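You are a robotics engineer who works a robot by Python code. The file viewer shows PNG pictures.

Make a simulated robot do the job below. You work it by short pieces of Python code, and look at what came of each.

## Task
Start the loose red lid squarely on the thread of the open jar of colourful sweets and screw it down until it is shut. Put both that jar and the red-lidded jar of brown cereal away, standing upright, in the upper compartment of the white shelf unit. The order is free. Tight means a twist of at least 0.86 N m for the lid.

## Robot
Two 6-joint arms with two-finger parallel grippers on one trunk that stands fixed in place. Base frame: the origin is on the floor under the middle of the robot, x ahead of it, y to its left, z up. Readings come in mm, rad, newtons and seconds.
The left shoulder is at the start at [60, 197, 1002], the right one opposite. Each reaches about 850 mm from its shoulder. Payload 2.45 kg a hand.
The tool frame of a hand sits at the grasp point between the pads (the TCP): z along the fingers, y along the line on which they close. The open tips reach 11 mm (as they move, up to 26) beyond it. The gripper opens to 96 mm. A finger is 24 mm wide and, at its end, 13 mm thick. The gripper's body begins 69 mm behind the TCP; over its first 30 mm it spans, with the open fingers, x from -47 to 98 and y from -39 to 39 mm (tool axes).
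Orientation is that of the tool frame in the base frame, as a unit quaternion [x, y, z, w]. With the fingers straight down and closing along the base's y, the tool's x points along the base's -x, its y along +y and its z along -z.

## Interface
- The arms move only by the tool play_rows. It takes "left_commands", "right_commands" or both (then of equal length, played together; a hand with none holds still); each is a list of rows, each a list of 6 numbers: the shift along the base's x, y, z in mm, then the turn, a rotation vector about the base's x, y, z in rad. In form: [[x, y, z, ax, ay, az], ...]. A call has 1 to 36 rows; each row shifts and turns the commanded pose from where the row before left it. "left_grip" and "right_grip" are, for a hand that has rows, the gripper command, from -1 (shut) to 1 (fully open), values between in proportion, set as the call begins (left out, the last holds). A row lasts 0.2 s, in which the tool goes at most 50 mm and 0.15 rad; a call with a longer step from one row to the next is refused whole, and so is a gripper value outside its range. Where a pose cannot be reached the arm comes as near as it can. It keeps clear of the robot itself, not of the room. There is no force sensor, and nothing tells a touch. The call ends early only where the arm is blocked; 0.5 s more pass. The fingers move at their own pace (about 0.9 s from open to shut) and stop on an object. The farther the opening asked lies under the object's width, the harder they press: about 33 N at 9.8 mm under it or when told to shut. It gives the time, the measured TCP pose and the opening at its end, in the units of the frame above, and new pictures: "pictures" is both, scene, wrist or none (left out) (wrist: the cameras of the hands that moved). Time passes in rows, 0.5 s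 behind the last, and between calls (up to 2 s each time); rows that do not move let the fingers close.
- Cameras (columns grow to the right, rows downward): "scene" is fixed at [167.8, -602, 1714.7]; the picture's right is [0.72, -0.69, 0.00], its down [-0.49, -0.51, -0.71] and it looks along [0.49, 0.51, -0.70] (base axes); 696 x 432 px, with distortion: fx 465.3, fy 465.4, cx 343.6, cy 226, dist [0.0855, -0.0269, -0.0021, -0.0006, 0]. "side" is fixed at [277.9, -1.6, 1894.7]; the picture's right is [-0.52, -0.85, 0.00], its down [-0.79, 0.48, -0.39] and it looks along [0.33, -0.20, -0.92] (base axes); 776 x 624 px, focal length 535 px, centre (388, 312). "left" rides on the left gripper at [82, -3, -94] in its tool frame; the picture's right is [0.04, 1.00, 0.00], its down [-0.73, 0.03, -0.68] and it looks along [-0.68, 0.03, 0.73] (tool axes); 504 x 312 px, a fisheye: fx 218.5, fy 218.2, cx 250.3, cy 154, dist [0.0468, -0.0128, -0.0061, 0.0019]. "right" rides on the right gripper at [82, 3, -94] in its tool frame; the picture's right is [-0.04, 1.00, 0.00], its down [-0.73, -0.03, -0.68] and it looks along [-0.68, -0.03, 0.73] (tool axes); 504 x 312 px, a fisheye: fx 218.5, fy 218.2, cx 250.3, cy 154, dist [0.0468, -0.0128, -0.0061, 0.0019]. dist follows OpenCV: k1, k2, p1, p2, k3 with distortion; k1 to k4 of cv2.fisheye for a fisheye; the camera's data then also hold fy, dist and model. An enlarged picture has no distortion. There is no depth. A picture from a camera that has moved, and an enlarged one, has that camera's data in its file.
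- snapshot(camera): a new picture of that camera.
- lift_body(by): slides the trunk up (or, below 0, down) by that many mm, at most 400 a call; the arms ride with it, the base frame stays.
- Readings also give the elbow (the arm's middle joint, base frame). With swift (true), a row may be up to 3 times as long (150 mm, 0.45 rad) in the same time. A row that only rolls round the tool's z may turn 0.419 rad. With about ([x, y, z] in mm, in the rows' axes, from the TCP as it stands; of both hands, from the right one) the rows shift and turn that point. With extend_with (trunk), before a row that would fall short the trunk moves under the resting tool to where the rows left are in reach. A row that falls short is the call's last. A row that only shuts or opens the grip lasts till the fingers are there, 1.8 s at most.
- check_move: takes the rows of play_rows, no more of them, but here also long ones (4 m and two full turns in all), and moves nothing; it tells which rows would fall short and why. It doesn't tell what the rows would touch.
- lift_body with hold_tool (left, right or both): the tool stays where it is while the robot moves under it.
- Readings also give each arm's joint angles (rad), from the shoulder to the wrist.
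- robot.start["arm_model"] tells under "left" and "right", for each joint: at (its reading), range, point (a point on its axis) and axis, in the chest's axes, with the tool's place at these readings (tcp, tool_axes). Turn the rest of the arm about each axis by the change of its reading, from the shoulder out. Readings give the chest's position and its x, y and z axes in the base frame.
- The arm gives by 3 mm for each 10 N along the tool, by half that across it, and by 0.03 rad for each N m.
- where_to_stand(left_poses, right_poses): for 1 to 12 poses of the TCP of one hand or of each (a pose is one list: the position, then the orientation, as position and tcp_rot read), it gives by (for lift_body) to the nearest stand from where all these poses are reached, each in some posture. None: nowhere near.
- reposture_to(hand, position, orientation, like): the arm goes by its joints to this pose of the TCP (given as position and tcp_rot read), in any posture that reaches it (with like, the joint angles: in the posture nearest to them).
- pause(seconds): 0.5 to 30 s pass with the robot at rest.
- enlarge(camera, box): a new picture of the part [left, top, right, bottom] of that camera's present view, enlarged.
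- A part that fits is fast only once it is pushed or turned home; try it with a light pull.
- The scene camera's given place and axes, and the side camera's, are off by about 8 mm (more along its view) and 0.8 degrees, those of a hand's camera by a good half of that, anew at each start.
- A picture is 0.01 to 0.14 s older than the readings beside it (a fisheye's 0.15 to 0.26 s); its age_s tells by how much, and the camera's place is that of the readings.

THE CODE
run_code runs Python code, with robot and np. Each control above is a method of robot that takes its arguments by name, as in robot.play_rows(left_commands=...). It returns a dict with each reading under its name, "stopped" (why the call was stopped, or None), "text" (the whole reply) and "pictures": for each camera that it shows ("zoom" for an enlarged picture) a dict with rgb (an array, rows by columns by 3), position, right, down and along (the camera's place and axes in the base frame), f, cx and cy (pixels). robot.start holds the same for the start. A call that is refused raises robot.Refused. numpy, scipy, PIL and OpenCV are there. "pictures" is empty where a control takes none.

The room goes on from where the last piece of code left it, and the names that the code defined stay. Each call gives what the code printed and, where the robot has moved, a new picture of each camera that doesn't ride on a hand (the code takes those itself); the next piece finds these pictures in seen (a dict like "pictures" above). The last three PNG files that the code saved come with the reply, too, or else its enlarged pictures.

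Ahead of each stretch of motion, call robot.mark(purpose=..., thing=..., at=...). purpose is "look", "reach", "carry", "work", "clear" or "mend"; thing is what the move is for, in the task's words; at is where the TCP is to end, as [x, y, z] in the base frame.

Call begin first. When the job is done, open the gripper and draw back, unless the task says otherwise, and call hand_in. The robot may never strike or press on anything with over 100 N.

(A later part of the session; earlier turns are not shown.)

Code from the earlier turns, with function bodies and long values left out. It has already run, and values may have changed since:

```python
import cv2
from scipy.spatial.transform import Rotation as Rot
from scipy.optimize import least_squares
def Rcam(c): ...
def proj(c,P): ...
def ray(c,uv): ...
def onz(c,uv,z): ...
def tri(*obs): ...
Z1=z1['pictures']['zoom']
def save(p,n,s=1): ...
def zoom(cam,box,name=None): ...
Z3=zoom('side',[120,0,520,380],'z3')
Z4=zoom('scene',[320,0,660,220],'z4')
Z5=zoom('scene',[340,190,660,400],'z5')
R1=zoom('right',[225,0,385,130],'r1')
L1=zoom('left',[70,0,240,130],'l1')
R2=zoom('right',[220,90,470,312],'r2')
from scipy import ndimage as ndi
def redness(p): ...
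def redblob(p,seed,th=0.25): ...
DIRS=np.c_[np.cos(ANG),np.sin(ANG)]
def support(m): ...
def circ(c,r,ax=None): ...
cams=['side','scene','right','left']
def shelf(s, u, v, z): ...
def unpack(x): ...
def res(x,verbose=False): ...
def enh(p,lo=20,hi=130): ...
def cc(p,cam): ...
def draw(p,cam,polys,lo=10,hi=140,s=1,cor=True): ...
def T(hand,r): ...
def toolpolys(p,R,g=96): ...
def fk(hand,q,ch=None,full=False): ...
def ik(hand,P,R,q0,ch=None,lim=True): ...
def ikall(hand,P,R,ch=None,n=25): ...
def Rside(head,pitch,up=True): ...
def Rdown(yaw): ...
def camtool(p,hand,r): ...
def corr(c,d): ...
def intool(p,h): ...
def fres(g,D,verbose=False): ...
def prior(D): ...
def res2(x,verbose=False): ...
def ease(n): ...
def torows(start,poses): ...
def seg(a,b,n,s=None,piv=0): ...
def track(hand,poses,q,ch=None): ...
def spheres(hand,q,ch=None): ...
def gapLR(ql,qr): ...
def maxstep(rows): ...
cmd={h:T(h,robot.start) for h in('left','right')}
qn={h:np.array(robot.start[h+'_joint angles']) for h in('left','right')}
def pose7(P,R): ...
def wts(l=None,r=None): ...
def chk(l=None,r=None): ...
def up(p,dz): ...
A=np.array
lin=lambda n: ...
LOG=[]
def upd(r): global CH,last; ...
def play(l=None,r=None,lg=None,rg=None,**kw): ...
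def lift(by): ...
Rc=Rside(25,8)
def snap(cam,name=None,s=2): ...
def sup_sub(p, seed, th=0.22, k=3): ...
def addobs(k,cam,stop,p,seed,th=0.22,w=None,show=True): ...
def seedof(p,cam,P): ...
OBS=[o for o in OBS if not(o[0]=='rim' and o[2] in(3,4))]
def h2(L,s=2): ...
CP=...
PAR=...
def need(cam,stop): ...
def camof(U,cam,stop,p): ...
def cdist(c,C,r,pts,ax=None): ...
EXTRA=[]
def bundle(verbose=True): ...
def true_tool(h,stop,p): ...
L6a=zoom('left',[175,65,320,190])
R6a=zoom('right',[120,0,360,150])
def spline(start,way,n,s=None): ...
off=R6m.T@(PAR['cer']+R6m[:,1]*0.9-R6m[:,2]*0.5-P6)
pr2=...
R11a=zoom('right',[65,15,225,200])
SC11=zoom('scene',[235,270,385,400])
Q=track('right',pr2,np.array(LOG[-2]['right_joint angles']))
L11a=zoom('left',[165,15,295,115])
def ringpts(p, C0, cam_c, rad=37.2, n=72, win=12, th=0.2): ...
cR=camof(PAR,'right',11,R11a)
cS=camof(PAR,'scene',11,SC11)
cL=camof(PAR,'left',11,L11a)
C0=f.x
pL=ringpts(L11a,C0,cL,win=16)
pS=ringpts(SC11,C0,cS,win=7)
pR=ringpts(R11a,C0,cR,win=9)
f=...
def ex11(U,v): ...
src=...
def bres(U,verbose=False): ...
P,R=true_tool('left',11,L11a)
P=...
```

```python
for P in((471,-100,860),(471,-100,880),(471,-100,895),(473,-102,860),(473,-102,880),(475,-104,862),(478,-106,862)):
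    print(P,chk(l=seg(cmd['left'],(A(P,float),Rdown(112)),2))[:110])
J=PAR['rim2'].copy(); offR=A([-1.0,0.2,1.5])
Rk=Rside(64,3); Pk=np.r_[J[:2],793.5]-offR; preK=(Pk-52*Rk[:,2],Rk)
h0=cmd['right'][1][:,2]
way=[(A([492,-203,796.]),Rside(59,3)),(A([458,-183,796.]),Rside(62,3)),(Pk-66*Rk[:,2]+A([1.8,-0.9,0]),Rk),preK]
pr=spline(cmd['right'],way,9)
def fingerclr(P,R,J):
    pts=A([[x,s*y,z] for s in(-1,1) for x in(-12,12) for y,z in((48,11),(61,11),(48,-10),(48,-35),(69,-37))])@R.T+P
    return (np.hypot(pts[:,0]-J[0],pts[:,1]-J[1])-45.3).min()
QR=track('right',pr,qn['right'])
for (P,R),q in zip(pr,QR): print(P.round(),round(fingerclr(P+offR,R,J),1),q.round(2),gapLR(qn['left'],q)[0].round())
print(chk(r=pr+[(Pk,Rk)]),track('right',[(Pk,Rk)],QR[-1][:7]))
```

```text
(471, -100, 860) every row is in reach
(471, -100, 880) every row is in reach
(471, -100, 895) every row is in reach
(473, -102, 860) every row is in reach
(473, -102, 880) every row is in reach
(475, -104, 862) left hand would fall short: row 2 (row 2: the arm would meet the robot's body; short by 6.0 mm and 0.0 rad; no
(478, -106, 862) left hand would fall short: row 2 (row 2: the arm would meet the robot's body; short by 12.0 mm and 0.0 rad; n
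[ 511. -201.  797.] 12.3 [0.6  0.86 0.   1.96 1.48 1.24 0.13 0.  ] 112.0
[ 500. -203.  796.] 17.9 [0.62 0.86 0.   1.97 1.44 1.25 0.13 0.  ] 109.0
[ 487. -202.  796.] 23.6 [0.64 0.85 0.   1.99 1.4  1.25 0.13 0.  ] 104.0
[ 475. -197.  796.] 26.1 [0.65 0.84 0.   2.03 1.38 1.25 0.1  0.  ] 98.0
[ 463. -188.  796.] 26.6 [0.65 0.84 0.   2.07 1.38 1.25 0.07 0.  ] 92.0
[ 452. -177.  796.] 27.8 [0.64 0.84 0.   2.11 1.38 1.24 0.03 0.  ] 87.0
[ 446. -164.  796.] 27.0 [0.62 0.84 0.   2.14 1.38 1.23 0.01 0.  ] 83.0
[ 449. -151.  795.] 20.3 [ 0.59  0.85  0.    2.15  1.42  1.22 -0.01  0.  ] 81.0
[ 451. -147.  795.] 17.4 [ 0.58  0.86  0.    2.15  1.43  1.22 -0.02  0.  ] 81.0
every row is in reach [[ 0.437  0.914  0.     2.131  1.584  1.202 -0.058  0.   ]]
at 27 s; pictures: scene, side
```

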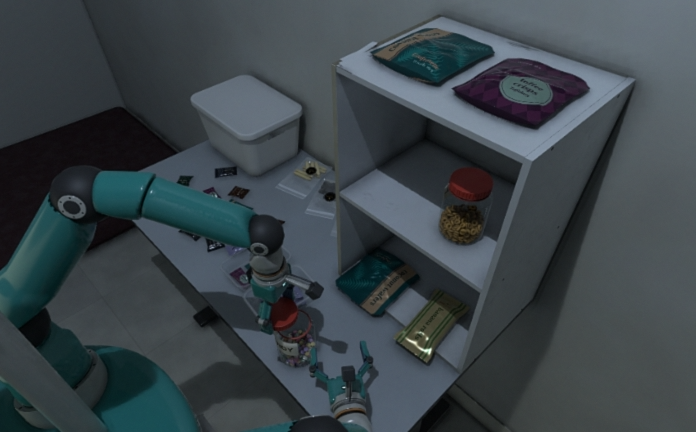

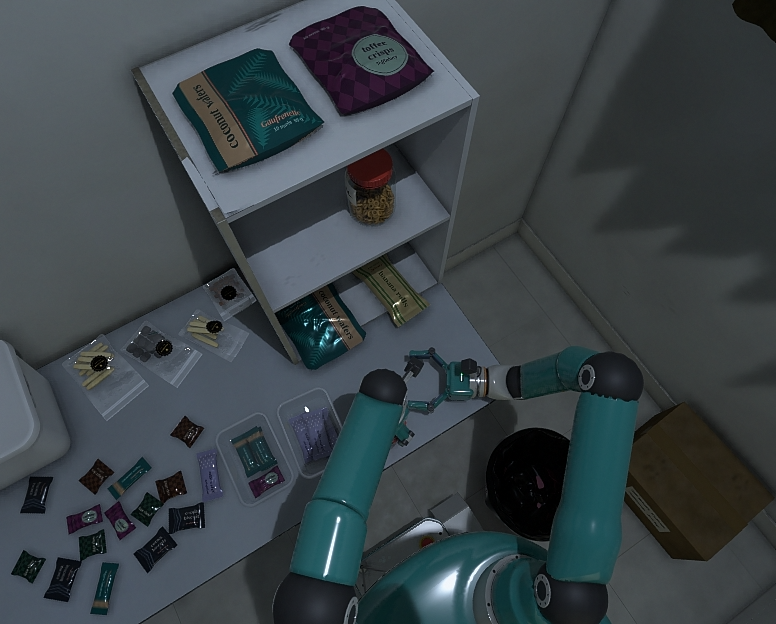

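```python
robot.mark(purpose='reach',thing='open jar of colourful sweets, at its new place',at=[472,-100,793])
o=play(r=pr); st12=last
R12=snap('right','r12'); R12a=zoom('right',[160,0,340,130]); L12a=zoom('left',[165,15,295,115])
cR=camof(PAR,'right',12,R12a); cL=camof(PAR,'left',12,L12a)
pR12=ringpts(R12a,J,cR,36.6,win=10); pL12=ringpts(L12a,J,cL,36.6,win=16)
for nm,c,p in(('L',cL,pL12),('R',cR,pR12)):
    f=least_squares(lambda x:cdist(c,np.r_[x,841.2],36.6,p),J[:2],loss='soft_l1'); g=least_squares(lambda x:cdist(c,x,36.6,p),J,loss='soft_l1'); print(nm,len(p),f.x,np.std(f.fun),g.x,np.std(g.fun))
P,R=true_tool('right',12,R12a); print('jar in right tool',R.T@(np.r_[g.x[:2],795]-P),P-cmd['right'][0])
save(draw(cR,'right',[circ(g.x,36.6),circ(g.x+[0,0,16],35)],10,160,2,False),'b1')
```

```text
t 28.9 stopped None chest [  0.1   1.1 950.3]
left [446.  -89.2 907.9] err [ 1.  -0.2  2.9] rot err [ 0. -0. -2.] gap 76.9 q [-0.709  0.771  0.     1.449 -0.284  1.169  2.805]
right [ 448.7 -146.8  796.8] err [-2.1  0.3  2.1] rot err [-0.  4. -5.] gap 96.1 q [ 0.574  0.843  0.     2.169  1.442  1.218 -0.024]
L 37 [471.889 -99.412] 1.0364799026701237 [471.801 -99.58  842.034] 0.9731317138719529
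R 56 [472.727 -99.654] 0.7054978815632837 [473.212 -98.766 840.806] 0.7714091355468813
jar in right tool [ 0.75  -0.602 53.244] [-0.694  0.45   2.525]
at 29 s; pictures: scene, side, r12.png, b1.png
```

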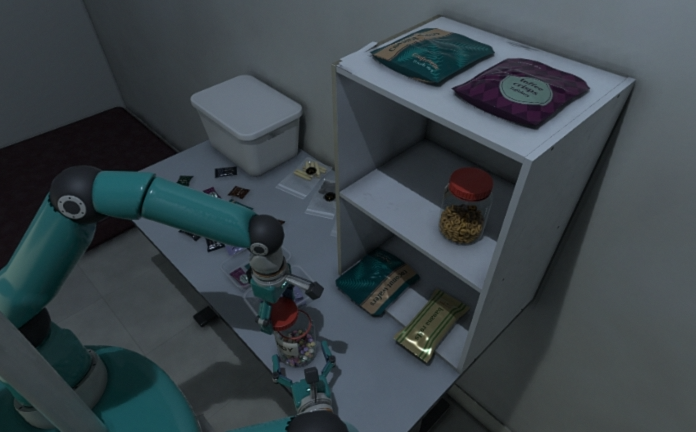

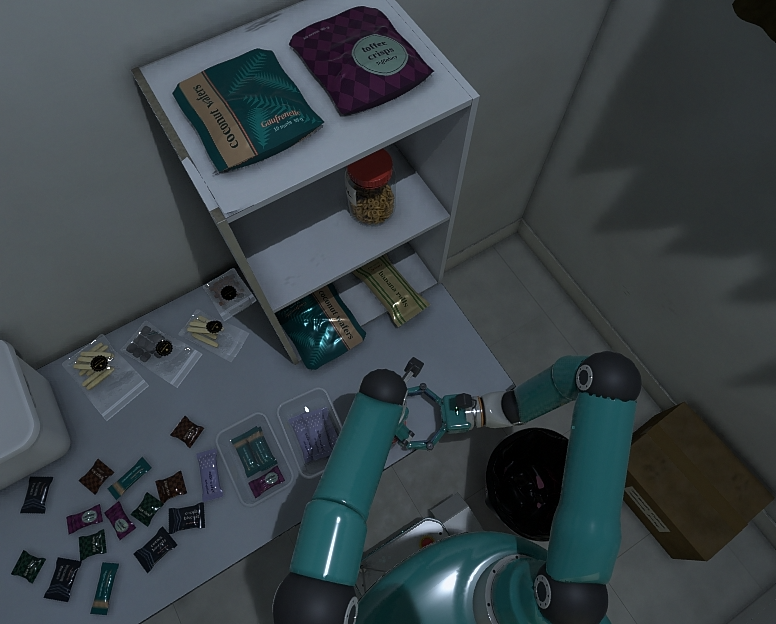

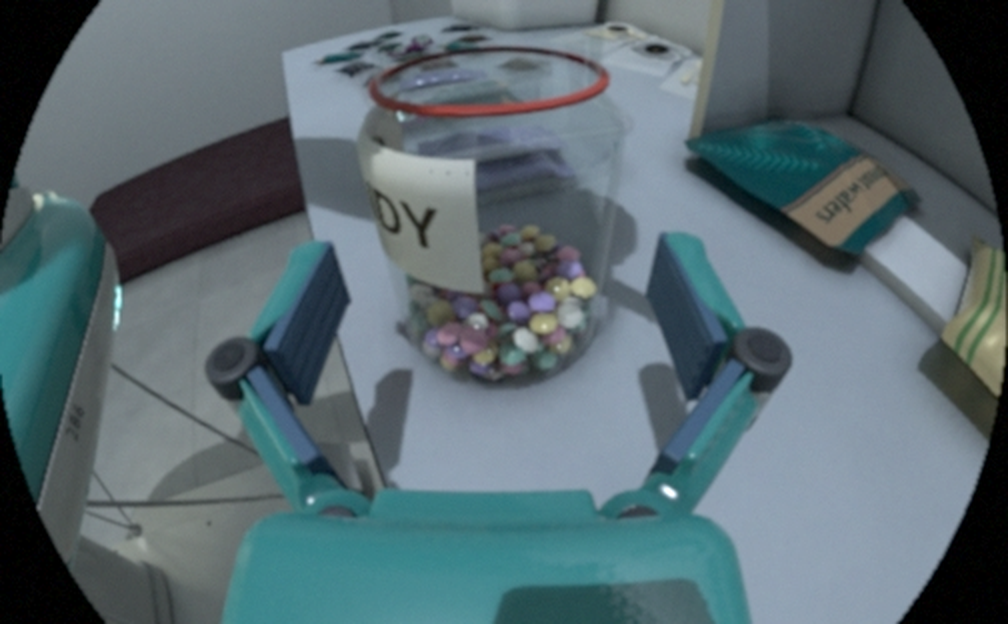

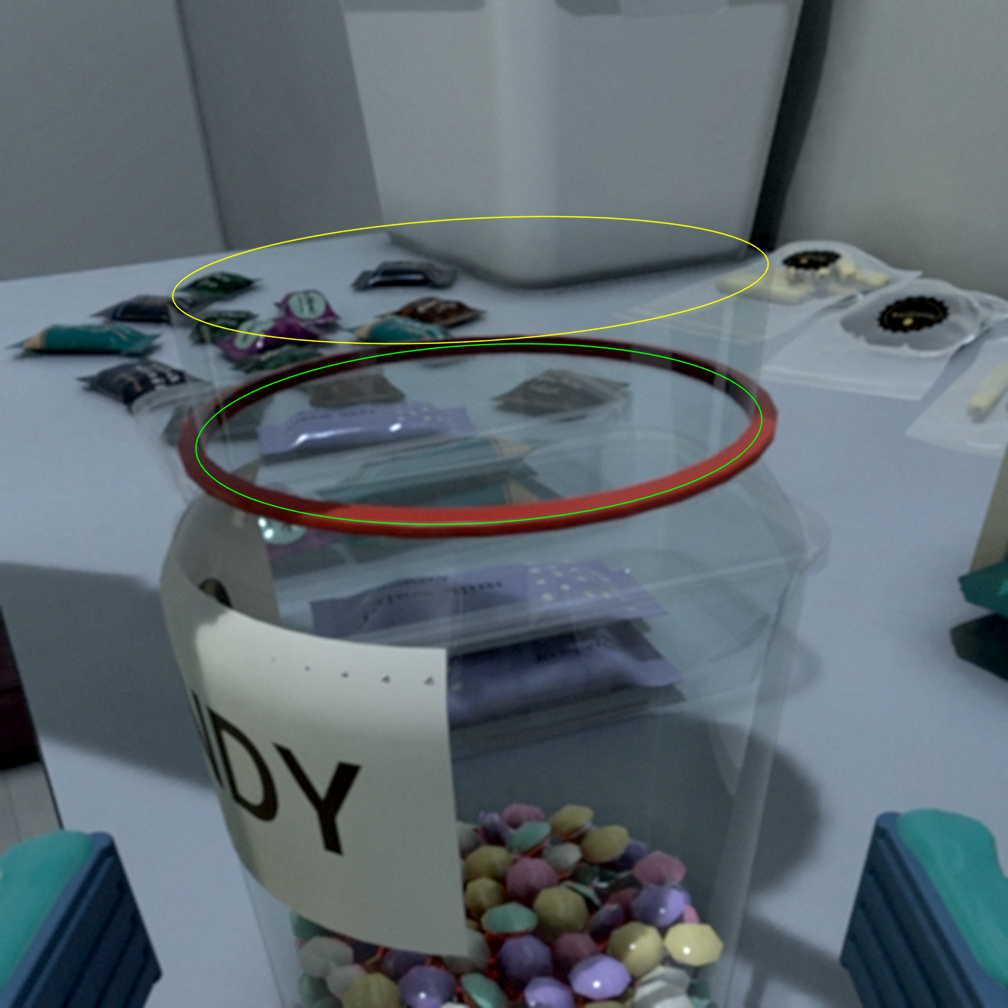

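```python
tgt=(cmd['right'][0]+52.5*Rk[:,2]-0.4*Rk[:,1],Rk)
pr=seg(cmd['right'],tgt,6); pl=seg(cmd['left'],(A([470.2,-99.3,889.]),Rdown(112)),6)
t=chk(pl,pr); print(t)
robot.mark(purpose='reach',thing='open jar of colourful sweets (right hand), red lid over its neck (left hand)',at=[472,-100,793])
if t.startswith('every'):
    o=play(pl,pr)
    R13=snap('right','r13'); R13a=zoom('right',[120,0,360,150]); cR=camof(PAR,'right',13,R13a)
    p=ringpts(R13a,g.x,cR,36.6,win=12); g2=least_squares(lambda x:cdist(cR,x,36.6,p),J,loss='soft_l1')
    P,R=true_tool('right',13,R13a); e=R.T@(np.r_[g2.x[:2],795]-P); print(len(p),g2.x,np.std(g2.fun),'in tool',e)
    if abs(e[1])<3 and abs(e[2])<6:
        o=play(r=[cmd['right']],rg=-1); st14=last; grabK=cmd['right']
        R14=snap('right','r14'); L14=snap('left','l14')
```

```text
every row is in reach
t 30.5 stopped None chest [  0.3   1.1 950.4]
left [471.4 -98.2 891.7] err [1.2 1.1 2.7] rot err [-1.  3. -2.] gap 76.9 q [-0.682  0.862  0.     1.335 -0.288  1.185  2.775]
right [ 471.3 -101.4  794.5] err [-2.1 -1.6  2.5] rot err [ 1.  3. -5.] gap 96.1 q [ 0.435  0.902  0.     2.152  1.595  1.203 -0.068]
65 [472.921 -99.682 840.739] 0.9556043734854307 in tool [ 1.361 -0.579 -0.729]
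t 31.6 stopped None chest [ -0.    1.1 950.4]
left [470.9 -98.2 891.9] err [0.7 1.1 2.9] rot err [ 0. -0. -2.] gap 76.9 q [-0.682  0.862  0.     1.335 -0.29   1.185  2.775]
right [ 472.1 -100.5  792.1] err [-1.3 -0.7  0.1] rot err [0. 5. 8.] gap 88.4 q [ 0.435  0.902  0.     2.143  1.583  1.201 -0.054]
at 32 s; pictures: scene, side, r13.png, r14.png, l14.png
```

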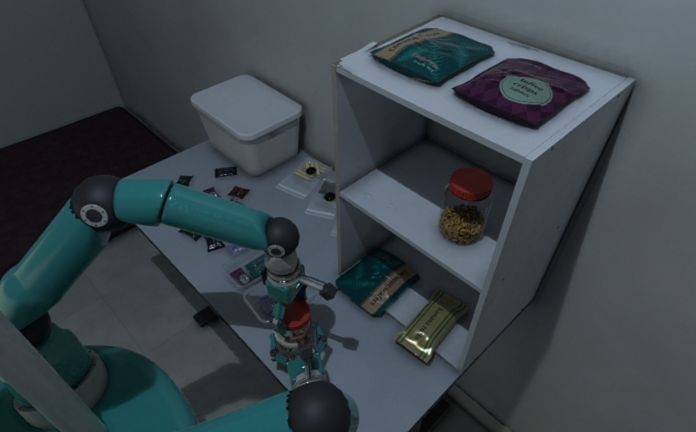

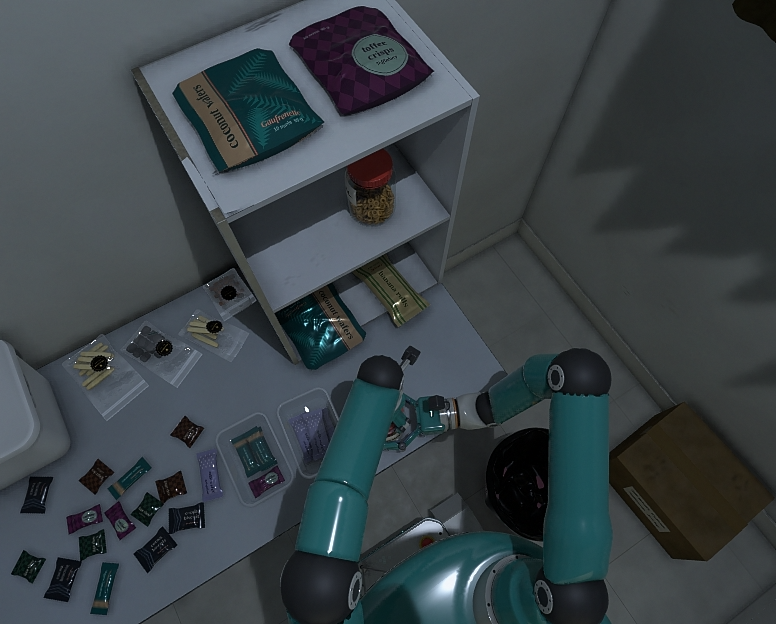

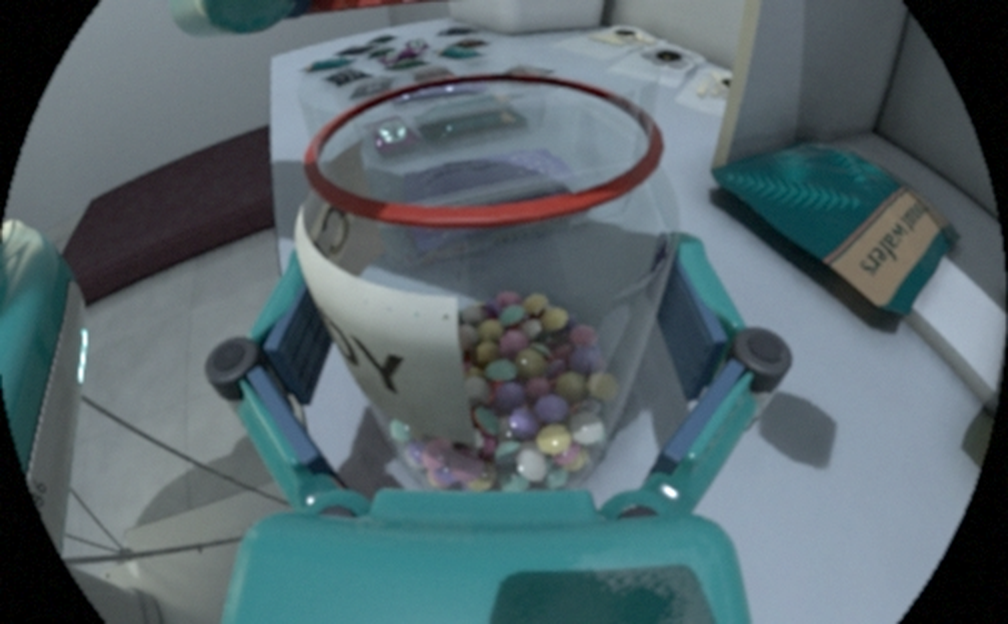

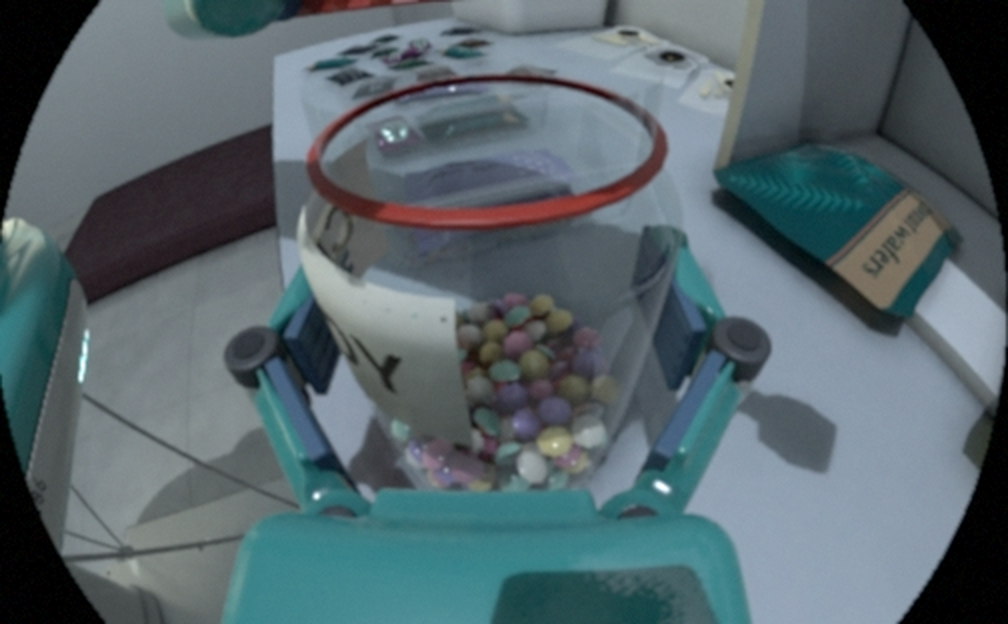

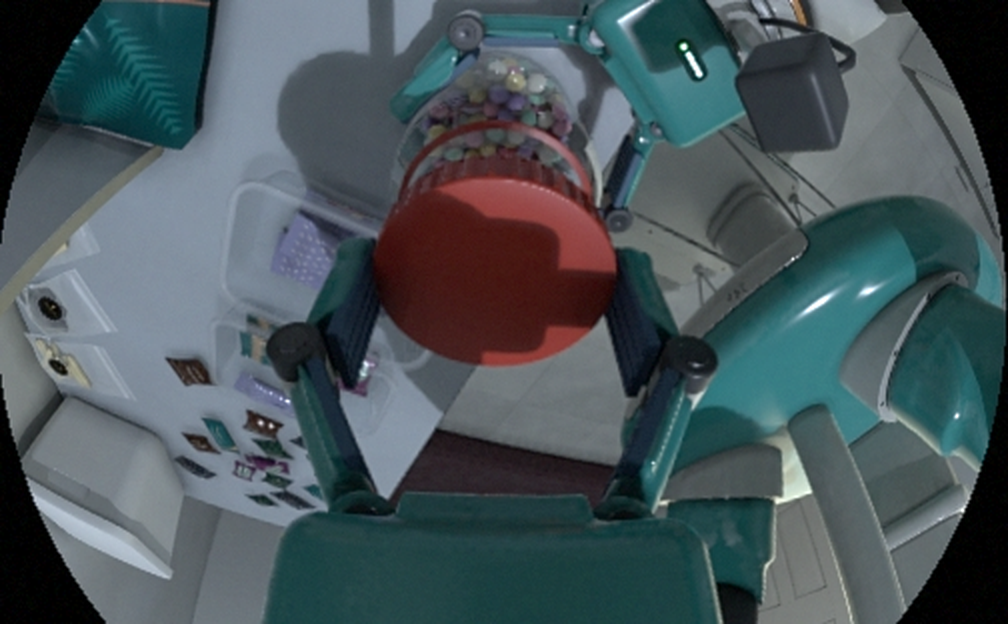

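```python
L14a=zoom('left',[175,45,320,190]); L14b=zoom('left',[190,40,310,120]); R14a=zoom('right',[120,0,360,150]); R14b=zoom('right',[130,0,250,40])
rt,rb,hl,rr,dr=PAR['geo']
def fitlid(p,c,C0,R0,free=True):
    sv,m=sup_sub(p,proj(c,C0)[0],0.2)
    def f(x):
        ax=Rot.from_rotvec([x[3],x[4],0]).as_matrix(); n=ax[:,2]
        top=(proj(c,circ(x[:3]-0.8*n,rt,ax))@DIRS.T).max(0); bot=(proj(c,circ(x[:3]-hl*n,rb,ax))@DIRS.T).max(0)
        return np.r_[(np.maximum(top,bot)-sv),x[3:]/(0.05 if free else 1e-4)]
    return least_squares(f,np.r_[C0,0,0],loss='soft_l1')
for nm,p,stp in(('6',L6a,6),):
    c=camof(PAR,'left',stp,p); P,R=true_tool('left',stp,p)
    for fr in(True,False):
        f=fitlid(p,c,P-[0,0,6.7],R,fr); print(nm,R.T@(f.x[:3]-P),f.x[3:],np.std(f.fun)); LT=R.T@(f.x[:3]-P)
cL=camof(PAR,'left',14,L14b); PL,RL=true_tool('left',14,L14b); lidc=PL+RL@LT; print('lid top',lidc,'tool',PL,Rot.from_matrix(RL@Rdown(112).T).as_rotvec())
cR=camof(PAR,'right',14,R14a); p=ringpts(R14a,g2.x,cR,36.6,win=12); g3=least_squares(lambda x:cdist(cR,x,36.6,p),J,loss='soft_l1'); print('ring by R',g3.x)
def f5(x): return cdist(cR,x[:3],36.6,p,Rot.from_rotvec([x[3],x[4],0]).as_matrix())
print('ring tilt',least_squares(f5,np.r_[g3.x,0,0],loss='soft_l1').x)
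pL=ringpts(L14b,g3.x,cL,36.6,win=12); f=least_squares(lambda x:cdist(cL,np.r_[x,841.2],36.6,pL),J[:2],loss='soft_l1'); print('ring by L',len(pL),f.x,np.std(f.fun))
save(draw(cL,'left',[circ(np.r_[f.x,841.2],36.6),circ(lidc-[0,0,0.8],rt),circ(lidc-[0,0,hl],rb),circ(np.r_[f.x,857],35)],10,160,2,False),'b1')
save(draw(camof(PAR,'right',14,R14b),'right',[circ(g3.x,36.6),circ(lidc-[0,0,0.8],rt),circ(lidc-[0,0,hl],rb),circ(g3.x+[0,0,16],35)],10,160,2,False),'b2')
```

```text
6 [ 1.199 -0.021  3.556] [0.007 0.024] 1.0084818390507324
6 [1.133 0.186 4.048] [0. 0.] 1.4137585435089783
lid top [471.509 -99.17  886.851] tool [471.261 -98.038 890.896] [-0.003  0.    -0.003]
ring by R [ 471.676 -102.996  839.78 ]
ring tilt [ 471.931 -103.186  839.814    0.001    0.008]
ring by L 4 [ 471.606 -103.413] 1.8579168499893781
at 32 s; pictures: b1.png, b2.png
```

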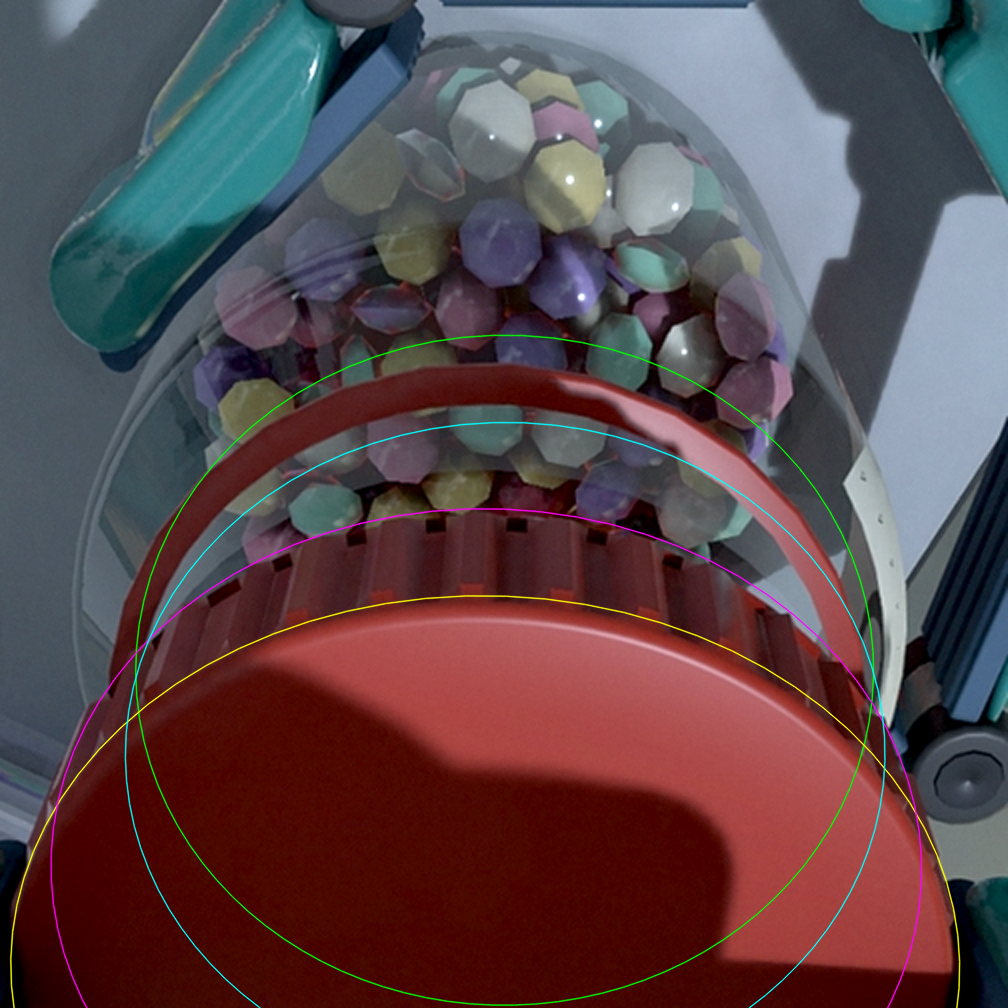

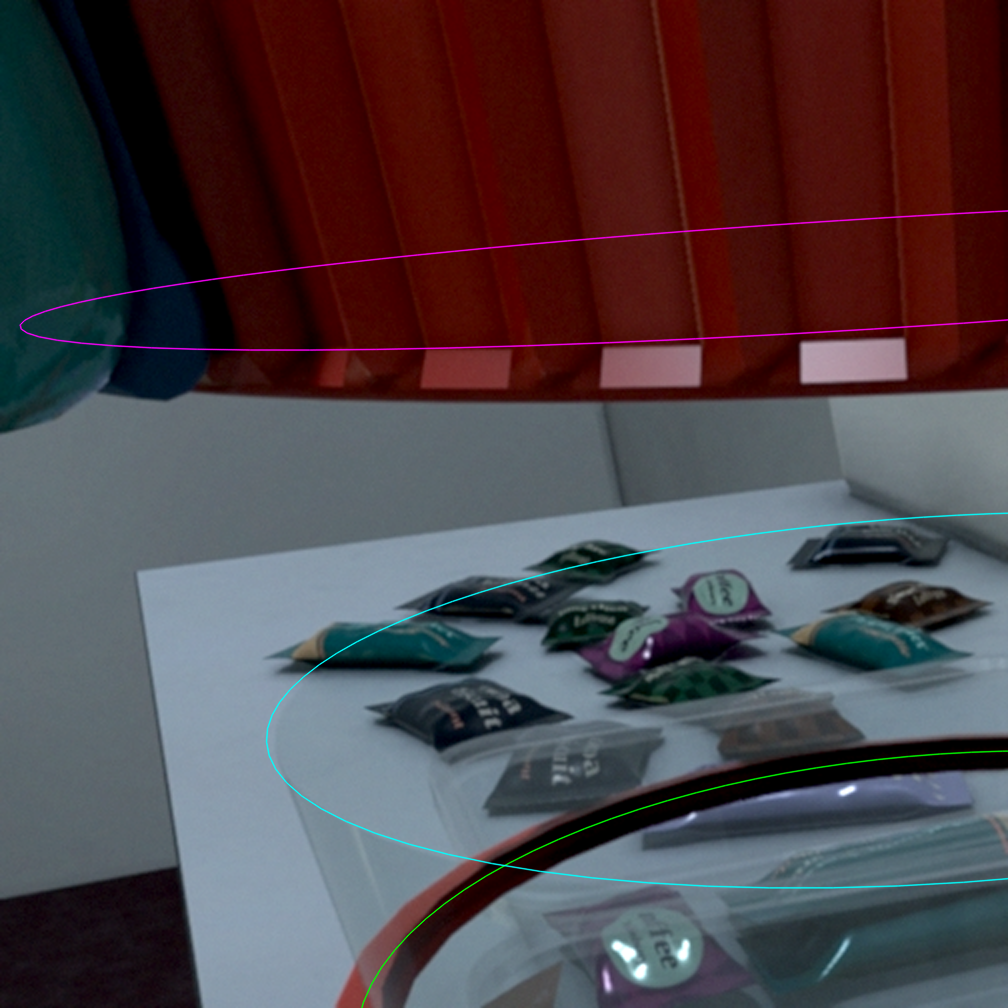

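```python
R14c=zoom('right',[120,0,370,60]); 
pL=ringpts(L14b,A([472,-99.5,841.2]),cL,36.6,n=120,win=18,th=0.13)
f=least_squares(lambda x:cdist(cL,x,36.6,pL),[472,-99.5,841.2],loss='soft_l1'); print(len(pL),f.x,np.std(f.fun))
im=draw(cL,'left',[circ(f.x,36.6),circ(f.x,38.3)],10,160,2,False)
for q in pL: cv2.circle(im,tuple((q*2+.5).astype(int)),3,(255,255,255),-1)
save(im,'b1')
cRc=camof(PAR,'right',14,R14c)
save(draw(cRc,'right',[circ(g3.x,36.6),circ(g3.x+[0,0,45.5],rt),circ(g3.x+[0,0,30.5],rb),circ(g3.x+[0,0,16],35)],10,160,2,False),'b2')
```

```text
34 [471.647 -99.419 842.547] 0.4045948857557674
at 32 s; pictures: b1.png, b2.png
```

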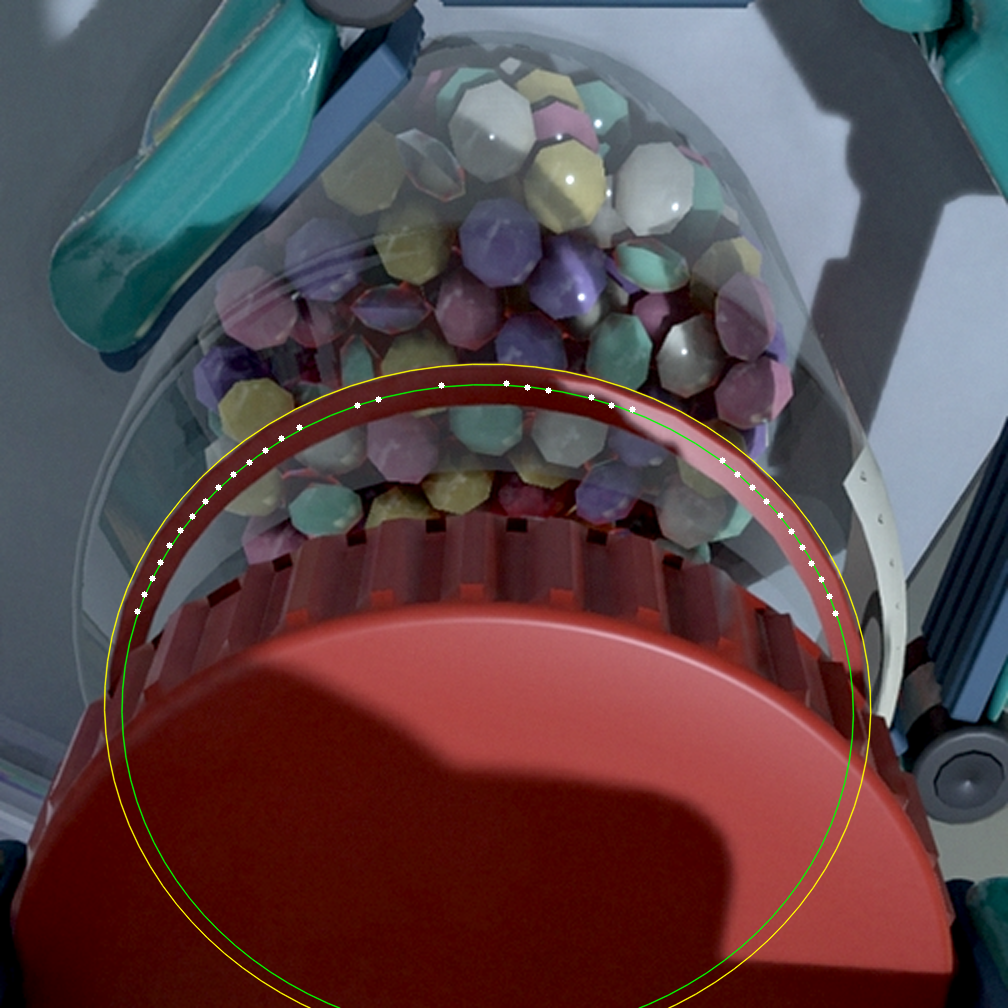

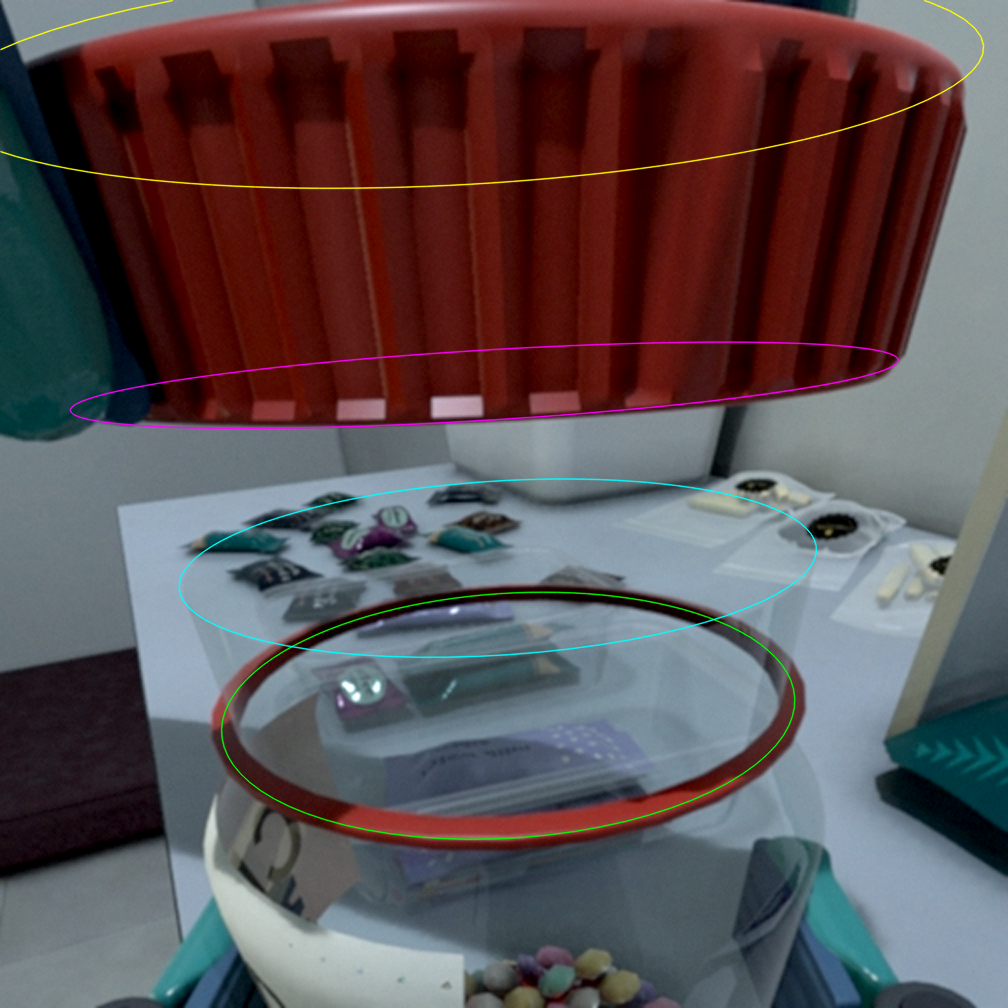

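```python
def lidgap(name=None,stop=99):
    # lid's lower edge above the ring, and its sideways offset, from the right hand camera
    p=zoom('right',[120,0,370,110]); c=camof(PAR,'right',stop,p); P,R=true_tool('right',stop,p)
    C0=P+R@RINGT; pts=ringpts(p,C0,c,36.6,win=12)
    return p,c,C0,pts
P,R=true_tool('right',14,R14a); RINGT=R.T@(g3.x-P); print(RINGT)
robot.mark(purpose='carry',thing='red lid onto the thread of the sweets jar',at=[472,-100,869])
z0=cmd['left'][0].copy()
pl=[(z0+A([0,0,-d]),Rdown(112)) for d in(3,8,12.5,16,19,21,22)]
o=play(l=pl); st15=last
p,c,C0,pts=lidgap(); R15a=p
L15=snap('left','l15')
save(draw(c,'right',[circ(C0,36.6),circ(C0+[0,0,30.3-22],rb),circ(C0+[0,0,45.0-22],rt)],10,160,2,False),'b2')
```

```text
[47.09  -0.048 -4.761]
t 33.1 stopped None chest [ -0.    1.1 950.4]
left [471.  -97.5 869.8] err [0.8 1.8 2.8] rot err [ 0.  0. -4.] gap 76.9 q [-0.672  0.885  0.     1.37  -0.3    1.129  2.784]
right [ 472.3 -100.5  792.1] err [-1.1 -0.7  0.1] rot err [1. 3. 5.] gap 88.4 q [ 0.435  0.902  0.     2.142  1.583  1.203 -0.052]
at 33 s; pictures: scene, side, l15.png, b2.png
```

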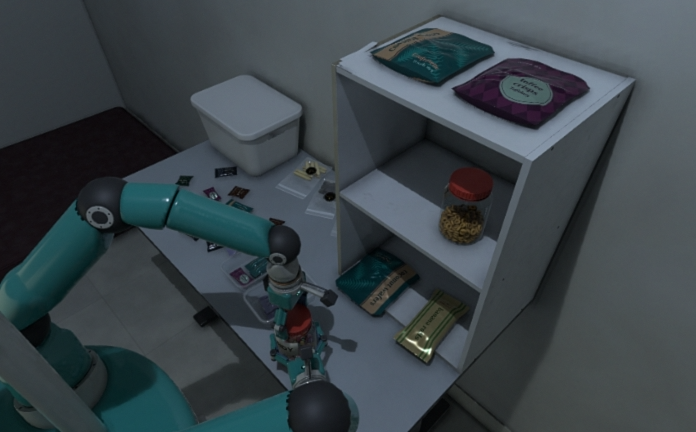

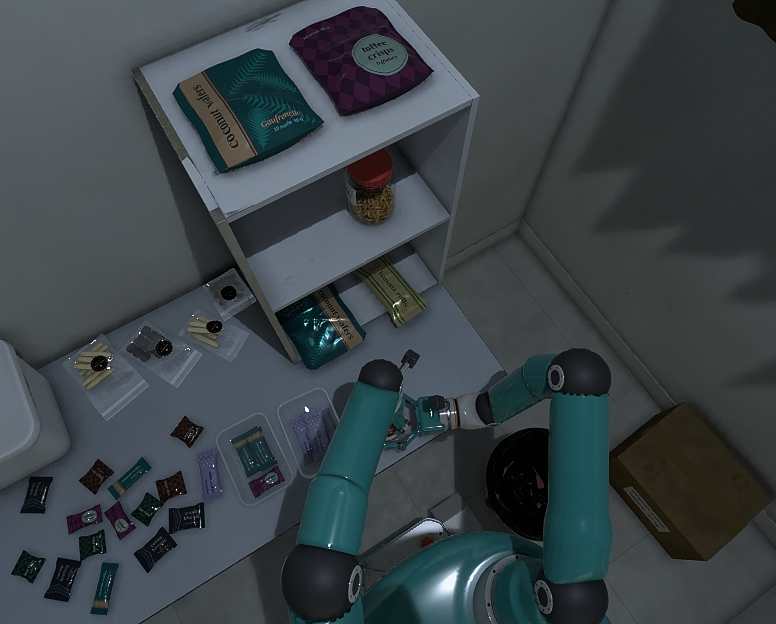

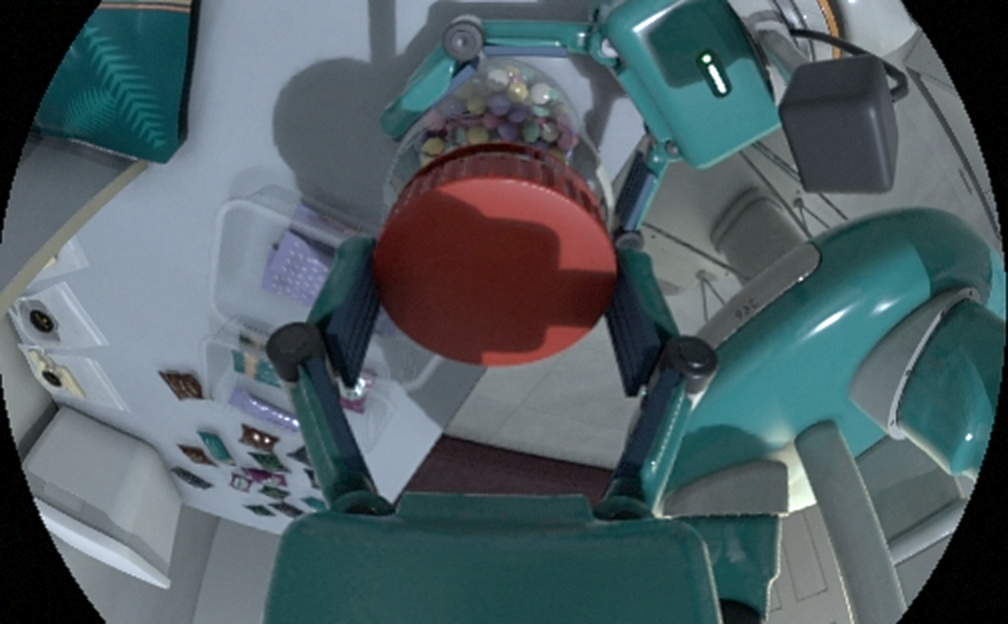

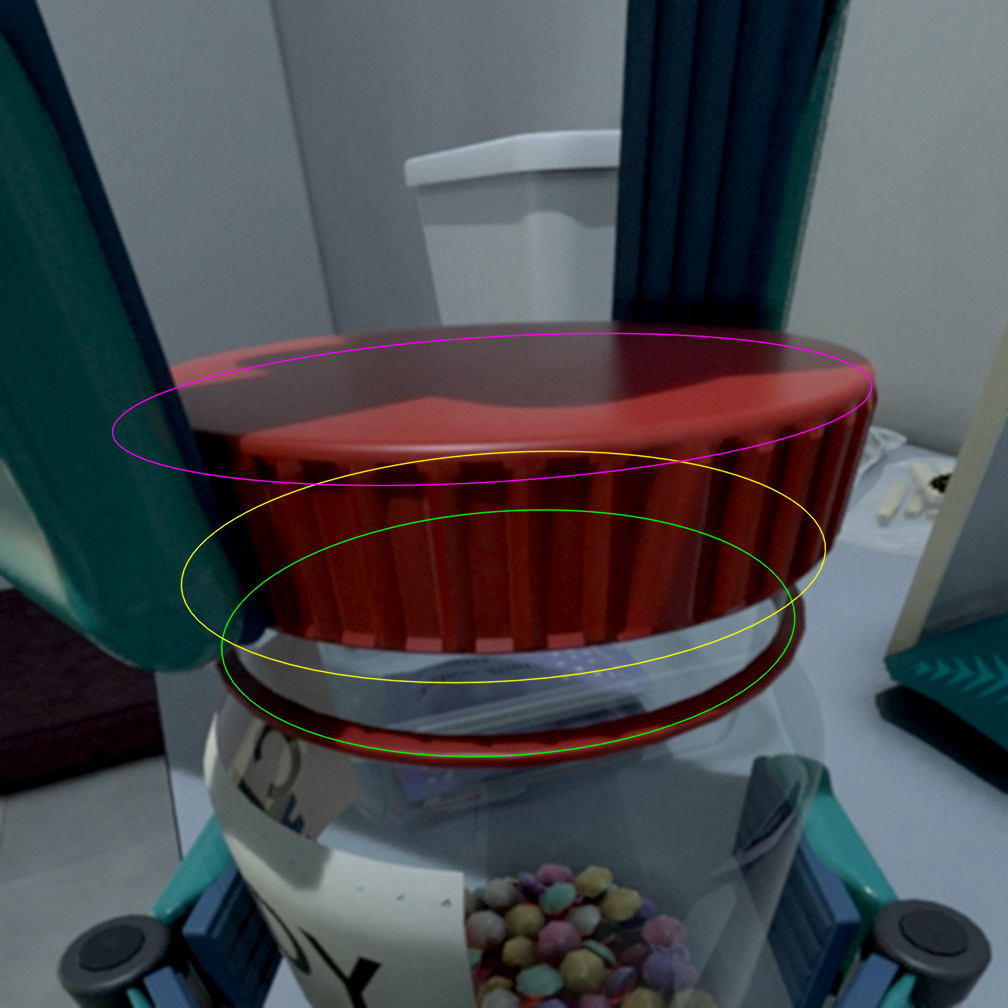

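```python
def toolcam(p,h='right'): return corr(intool(p,h),PAR['d'+h])
UPT=Rk.T@A([0,0,1.])   # world up in the right tool frame
def lower_edge(p,cols,y0,y1,th=0.22):
    rn=redness(p); out=[]
    for x in cols:
        v=rn[y0:y1,x-1:x+2].mean(1)>th; l,m=ndi.label(v)
        if m<1: continue
        sz=[(l==i+1).sum() for i in range(m)]; k=np.argmax(sz); idx=np.nonzero(l==k+1)[0]
        out.append((x,y0+idx[0]-0.5,y0+idx[-1]+0.5))
    return A(out)
def levelcam(p):
    c=toolcam(p); c2=dict(c); c2['position']=Rk@c['position']
    for k in('right','down','along'): c2[k]=Rk@c[k]
    return c2
C0=Rk@RINGT
def meas(p,h0,cols=range(150,390,8),show=None):
    c=levelcam(p); rn=redness(p)
    # ring: near arc; lid: near lower edge and far top edge
    t=np.radians(244+np.linspace(-42,52,32)); o={}
    def scan(C,rad,tt,win,kind):
        uv=proj(c,C+np.c_[rad*np.cos(tt),rad*np.sin(tt),0*tt]); out=[]
        for q in uv:
            k=np.arange(-win,win+.01,0.25); v=ndi.map_coordinates(rn,[q[1]+k,q[0]+0*k],order=1)>0.25
            dv=np.diff(v.astype(int)); e=np.nonzero(dv==(-1 if kind=='low' else 1))[0]
            if len(e): i=e[np.argmin(np.abs(k[e]))]; out.append((q[0],q[1]+k[i]+0.125))
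        return A(out)
    pr_=scan(C0-[0,0,0.8],38.1,t,8,'low'); pb=scan(C0+[0,0,h0],rb,t,14,'low')
    zr=least_squares(lambda x:cdist(c,C0+[0,0,x[0]],38.1,pr_),[-0.8],loss='soft_l1')
    zb=least_squares(lambda x:cdist(c,C0+[0,0,x[0]],rb,pb),[h0],loss='soft_l1')
    def ft(x): return np.r_[cdist(c,C0+[0,0,x[0]],rb,pb,Rot.from_rotvec(x[1]*A([np.cos(np.radians(64)),np.sin(np.radians(64)),0])).as_matrix())]
    zt_=least_squares(ft,[h0,0],loss='soft_l1')
    print('ring low %.2f (%.2f)  lid low %.2f (%.2f)  gap %.2f  roll %.3f'%(zr.x[0],np.std(zr.fun),zb.x[0],np.std(zb.fun),zb.x[0]-zr.x[0]-0.8,zt_.x[1]))
    if show: save(draw(c,'right',[circ(C0+[0,0,zr.x[0]],38.1),circ(C0+[0,0,zb.x[0]],rb),circ(C0+[0,0,zb.x[0]+hl-0.8],rt)],10,160,2,False),show)
    return zb.x[0]-zr.x[0]-0.8
meas(R14c,30.3); meas(R15a,11.3); 
R15b=zoom('right',[120,0,370,110]); meas(R15b,11.3,show='b1')
for p in (L14b,zoom('left',[190,40,310,120])):
    print(true_tool('left',99,p)[0])
print(fk('left',st14['left_joint angles'])[0],fk('left',st15['left_joint angles'])[0])
```

```text
ring low -0.06 (0.82)  lid low 30.43 (1.36)  gap 29.70  roll 0.009
ring low -0.07 (0.90)  lid low 10.82 (2.63)  gap 10.09  roll 0.014
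ring low -0.07 (0.97)  lid low 10.82 (2.42)  gap 10.09  roll 0.014
[471.261 -98.038 890.896]
[472.078 -97.822 870.238]
[470.164 -97.34  894.312] [469.965 -97.912 872.484]
at 33 s; pictures: b1.png
```

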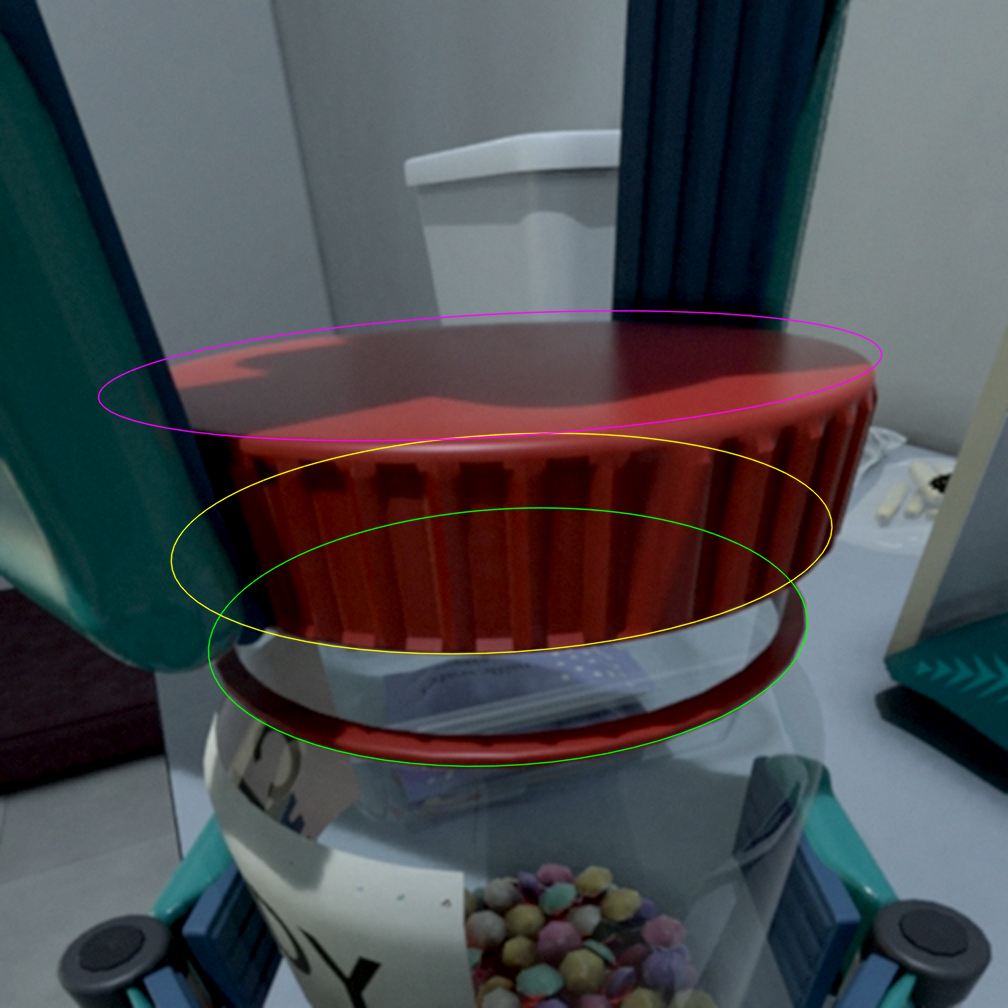

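```python
def levelcam(p,Rh=None):
    Rh=Rk if Rh is None else Rh
    c=toolcam(p); c2=dict(c); c2['position']=Rh@c['position']
    for k in('right','down','along'): c2[k]=Rh@c[k]
    return c2
def lidpts(C):
    # lid profile as stacked circles (bottom at C)
    prof=[(0,37.7),(1.2,38.4),(13.2,38.4),(14.6,37.9),(15.5,36.6)]
    return [circ(C+[0,0,z],r) for z,r in prof]
def outline(c,circles,shape,k=4):
    uv=np.vstack([proj(c,P) for P in circles]); return cv2.convexHull(uv.astype(np.float32))[:,0]
def sdist(hull,pts): return A([cv2.pointPolygonTest(hull.reshape(-1,1,2),(float(x),float(y)),True) for x,y in pts])
# hand-picked outline points (2x pictures)
o15=h2([(300,640),(380,650),(470,652),(560,648),(650,636),(740,611),(800,582),(833,545),(855,470),(876,398),(860,356),(800,334),(600,321),(420,327),(300,341),(200,361)])
o14=h2([(170,421),(300,426),(450,422),(600,412),(750,397),(880,378),(907,345),(935,235),(963,120)])
c15=levelcam(R15a); c14=levelcam(R14c)
ax=A([np.cos(np.radians(64)),np.sin(np.radians(64)),0]); ay=A([-ax[1],ax[0],0])
for nm,c,o,h in(('15',c15,o15,10),('14',c14,o14,30)):
    f=least_squares(lambda x:sdist(outline(c,lidpts(C0+x[0]*ax+x[1]*ay+[0,0,x[2]]),None),o),[0.01,0.01,h],diff_step=None,jac=lambda x,c=c,o=o:np.array([(sdist(outline(c,lidpts(C0+(x+d)[0]*ax+(x+d)[1]*ay+[0,0,(x+d)[2]]),None),o)-sdist(outline(c,lidpts(C0+(x-d)[0]*ax+(x-d)[1]*ay+[0,0,(x-d)[2]]),None),o))/0.2 for d in np.eye(3)*0.1]).T)
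    print(nm,'away,left,up',f.x,f.fun.round(1))
    if nm=='15': f15=f.x
c6=levelcam(R6a,Rc); C6=Rc@off
save(np.hstack([draw(c6,'right',lidpts(C6-[0,0,15.5])[::4]+[circ(C6-[0,0,20.1],38.1)],10,160,2,False)]),'b1')
save(draw(c15,'right',lidpts(C0+f15[0]*ax+f15[1]*ay+[0,0,f15[2]])[::4]+[circ(C0,38.1)],10,160,2,False),'b2')
L15b=zoom('left',[190,40,310,120]); cl=camof(PAR,'left',99,L15b); PL,RL=true_tool('left',99,L15b); lc=PL+RL@LT
save(draw(cl,'left',[circ(lc-[0,0,0.8],rt),circ(lc-[0,0,hl],rb),circ(lc-[0,0,hl+10],38.3)],0,140,2,False),'b3')
```

```text
15 away,left,up [ 2.863 -1.304  9.081] [-2.   0.2  1.7  1.5  0.8  0.2 -1.2 -0.6 -0.3 -0.9  1.   1.6  1.5  0.1 -0.5 -1.7]
14 away,left,up [ 4.981 -1.685 29.904] [-0.5 -0.4  0.1  0.9  1.2 -1.6 -0.7  0.1  0.8]
at 33 s; pictures: b1.png, b2.png, b3.png
```

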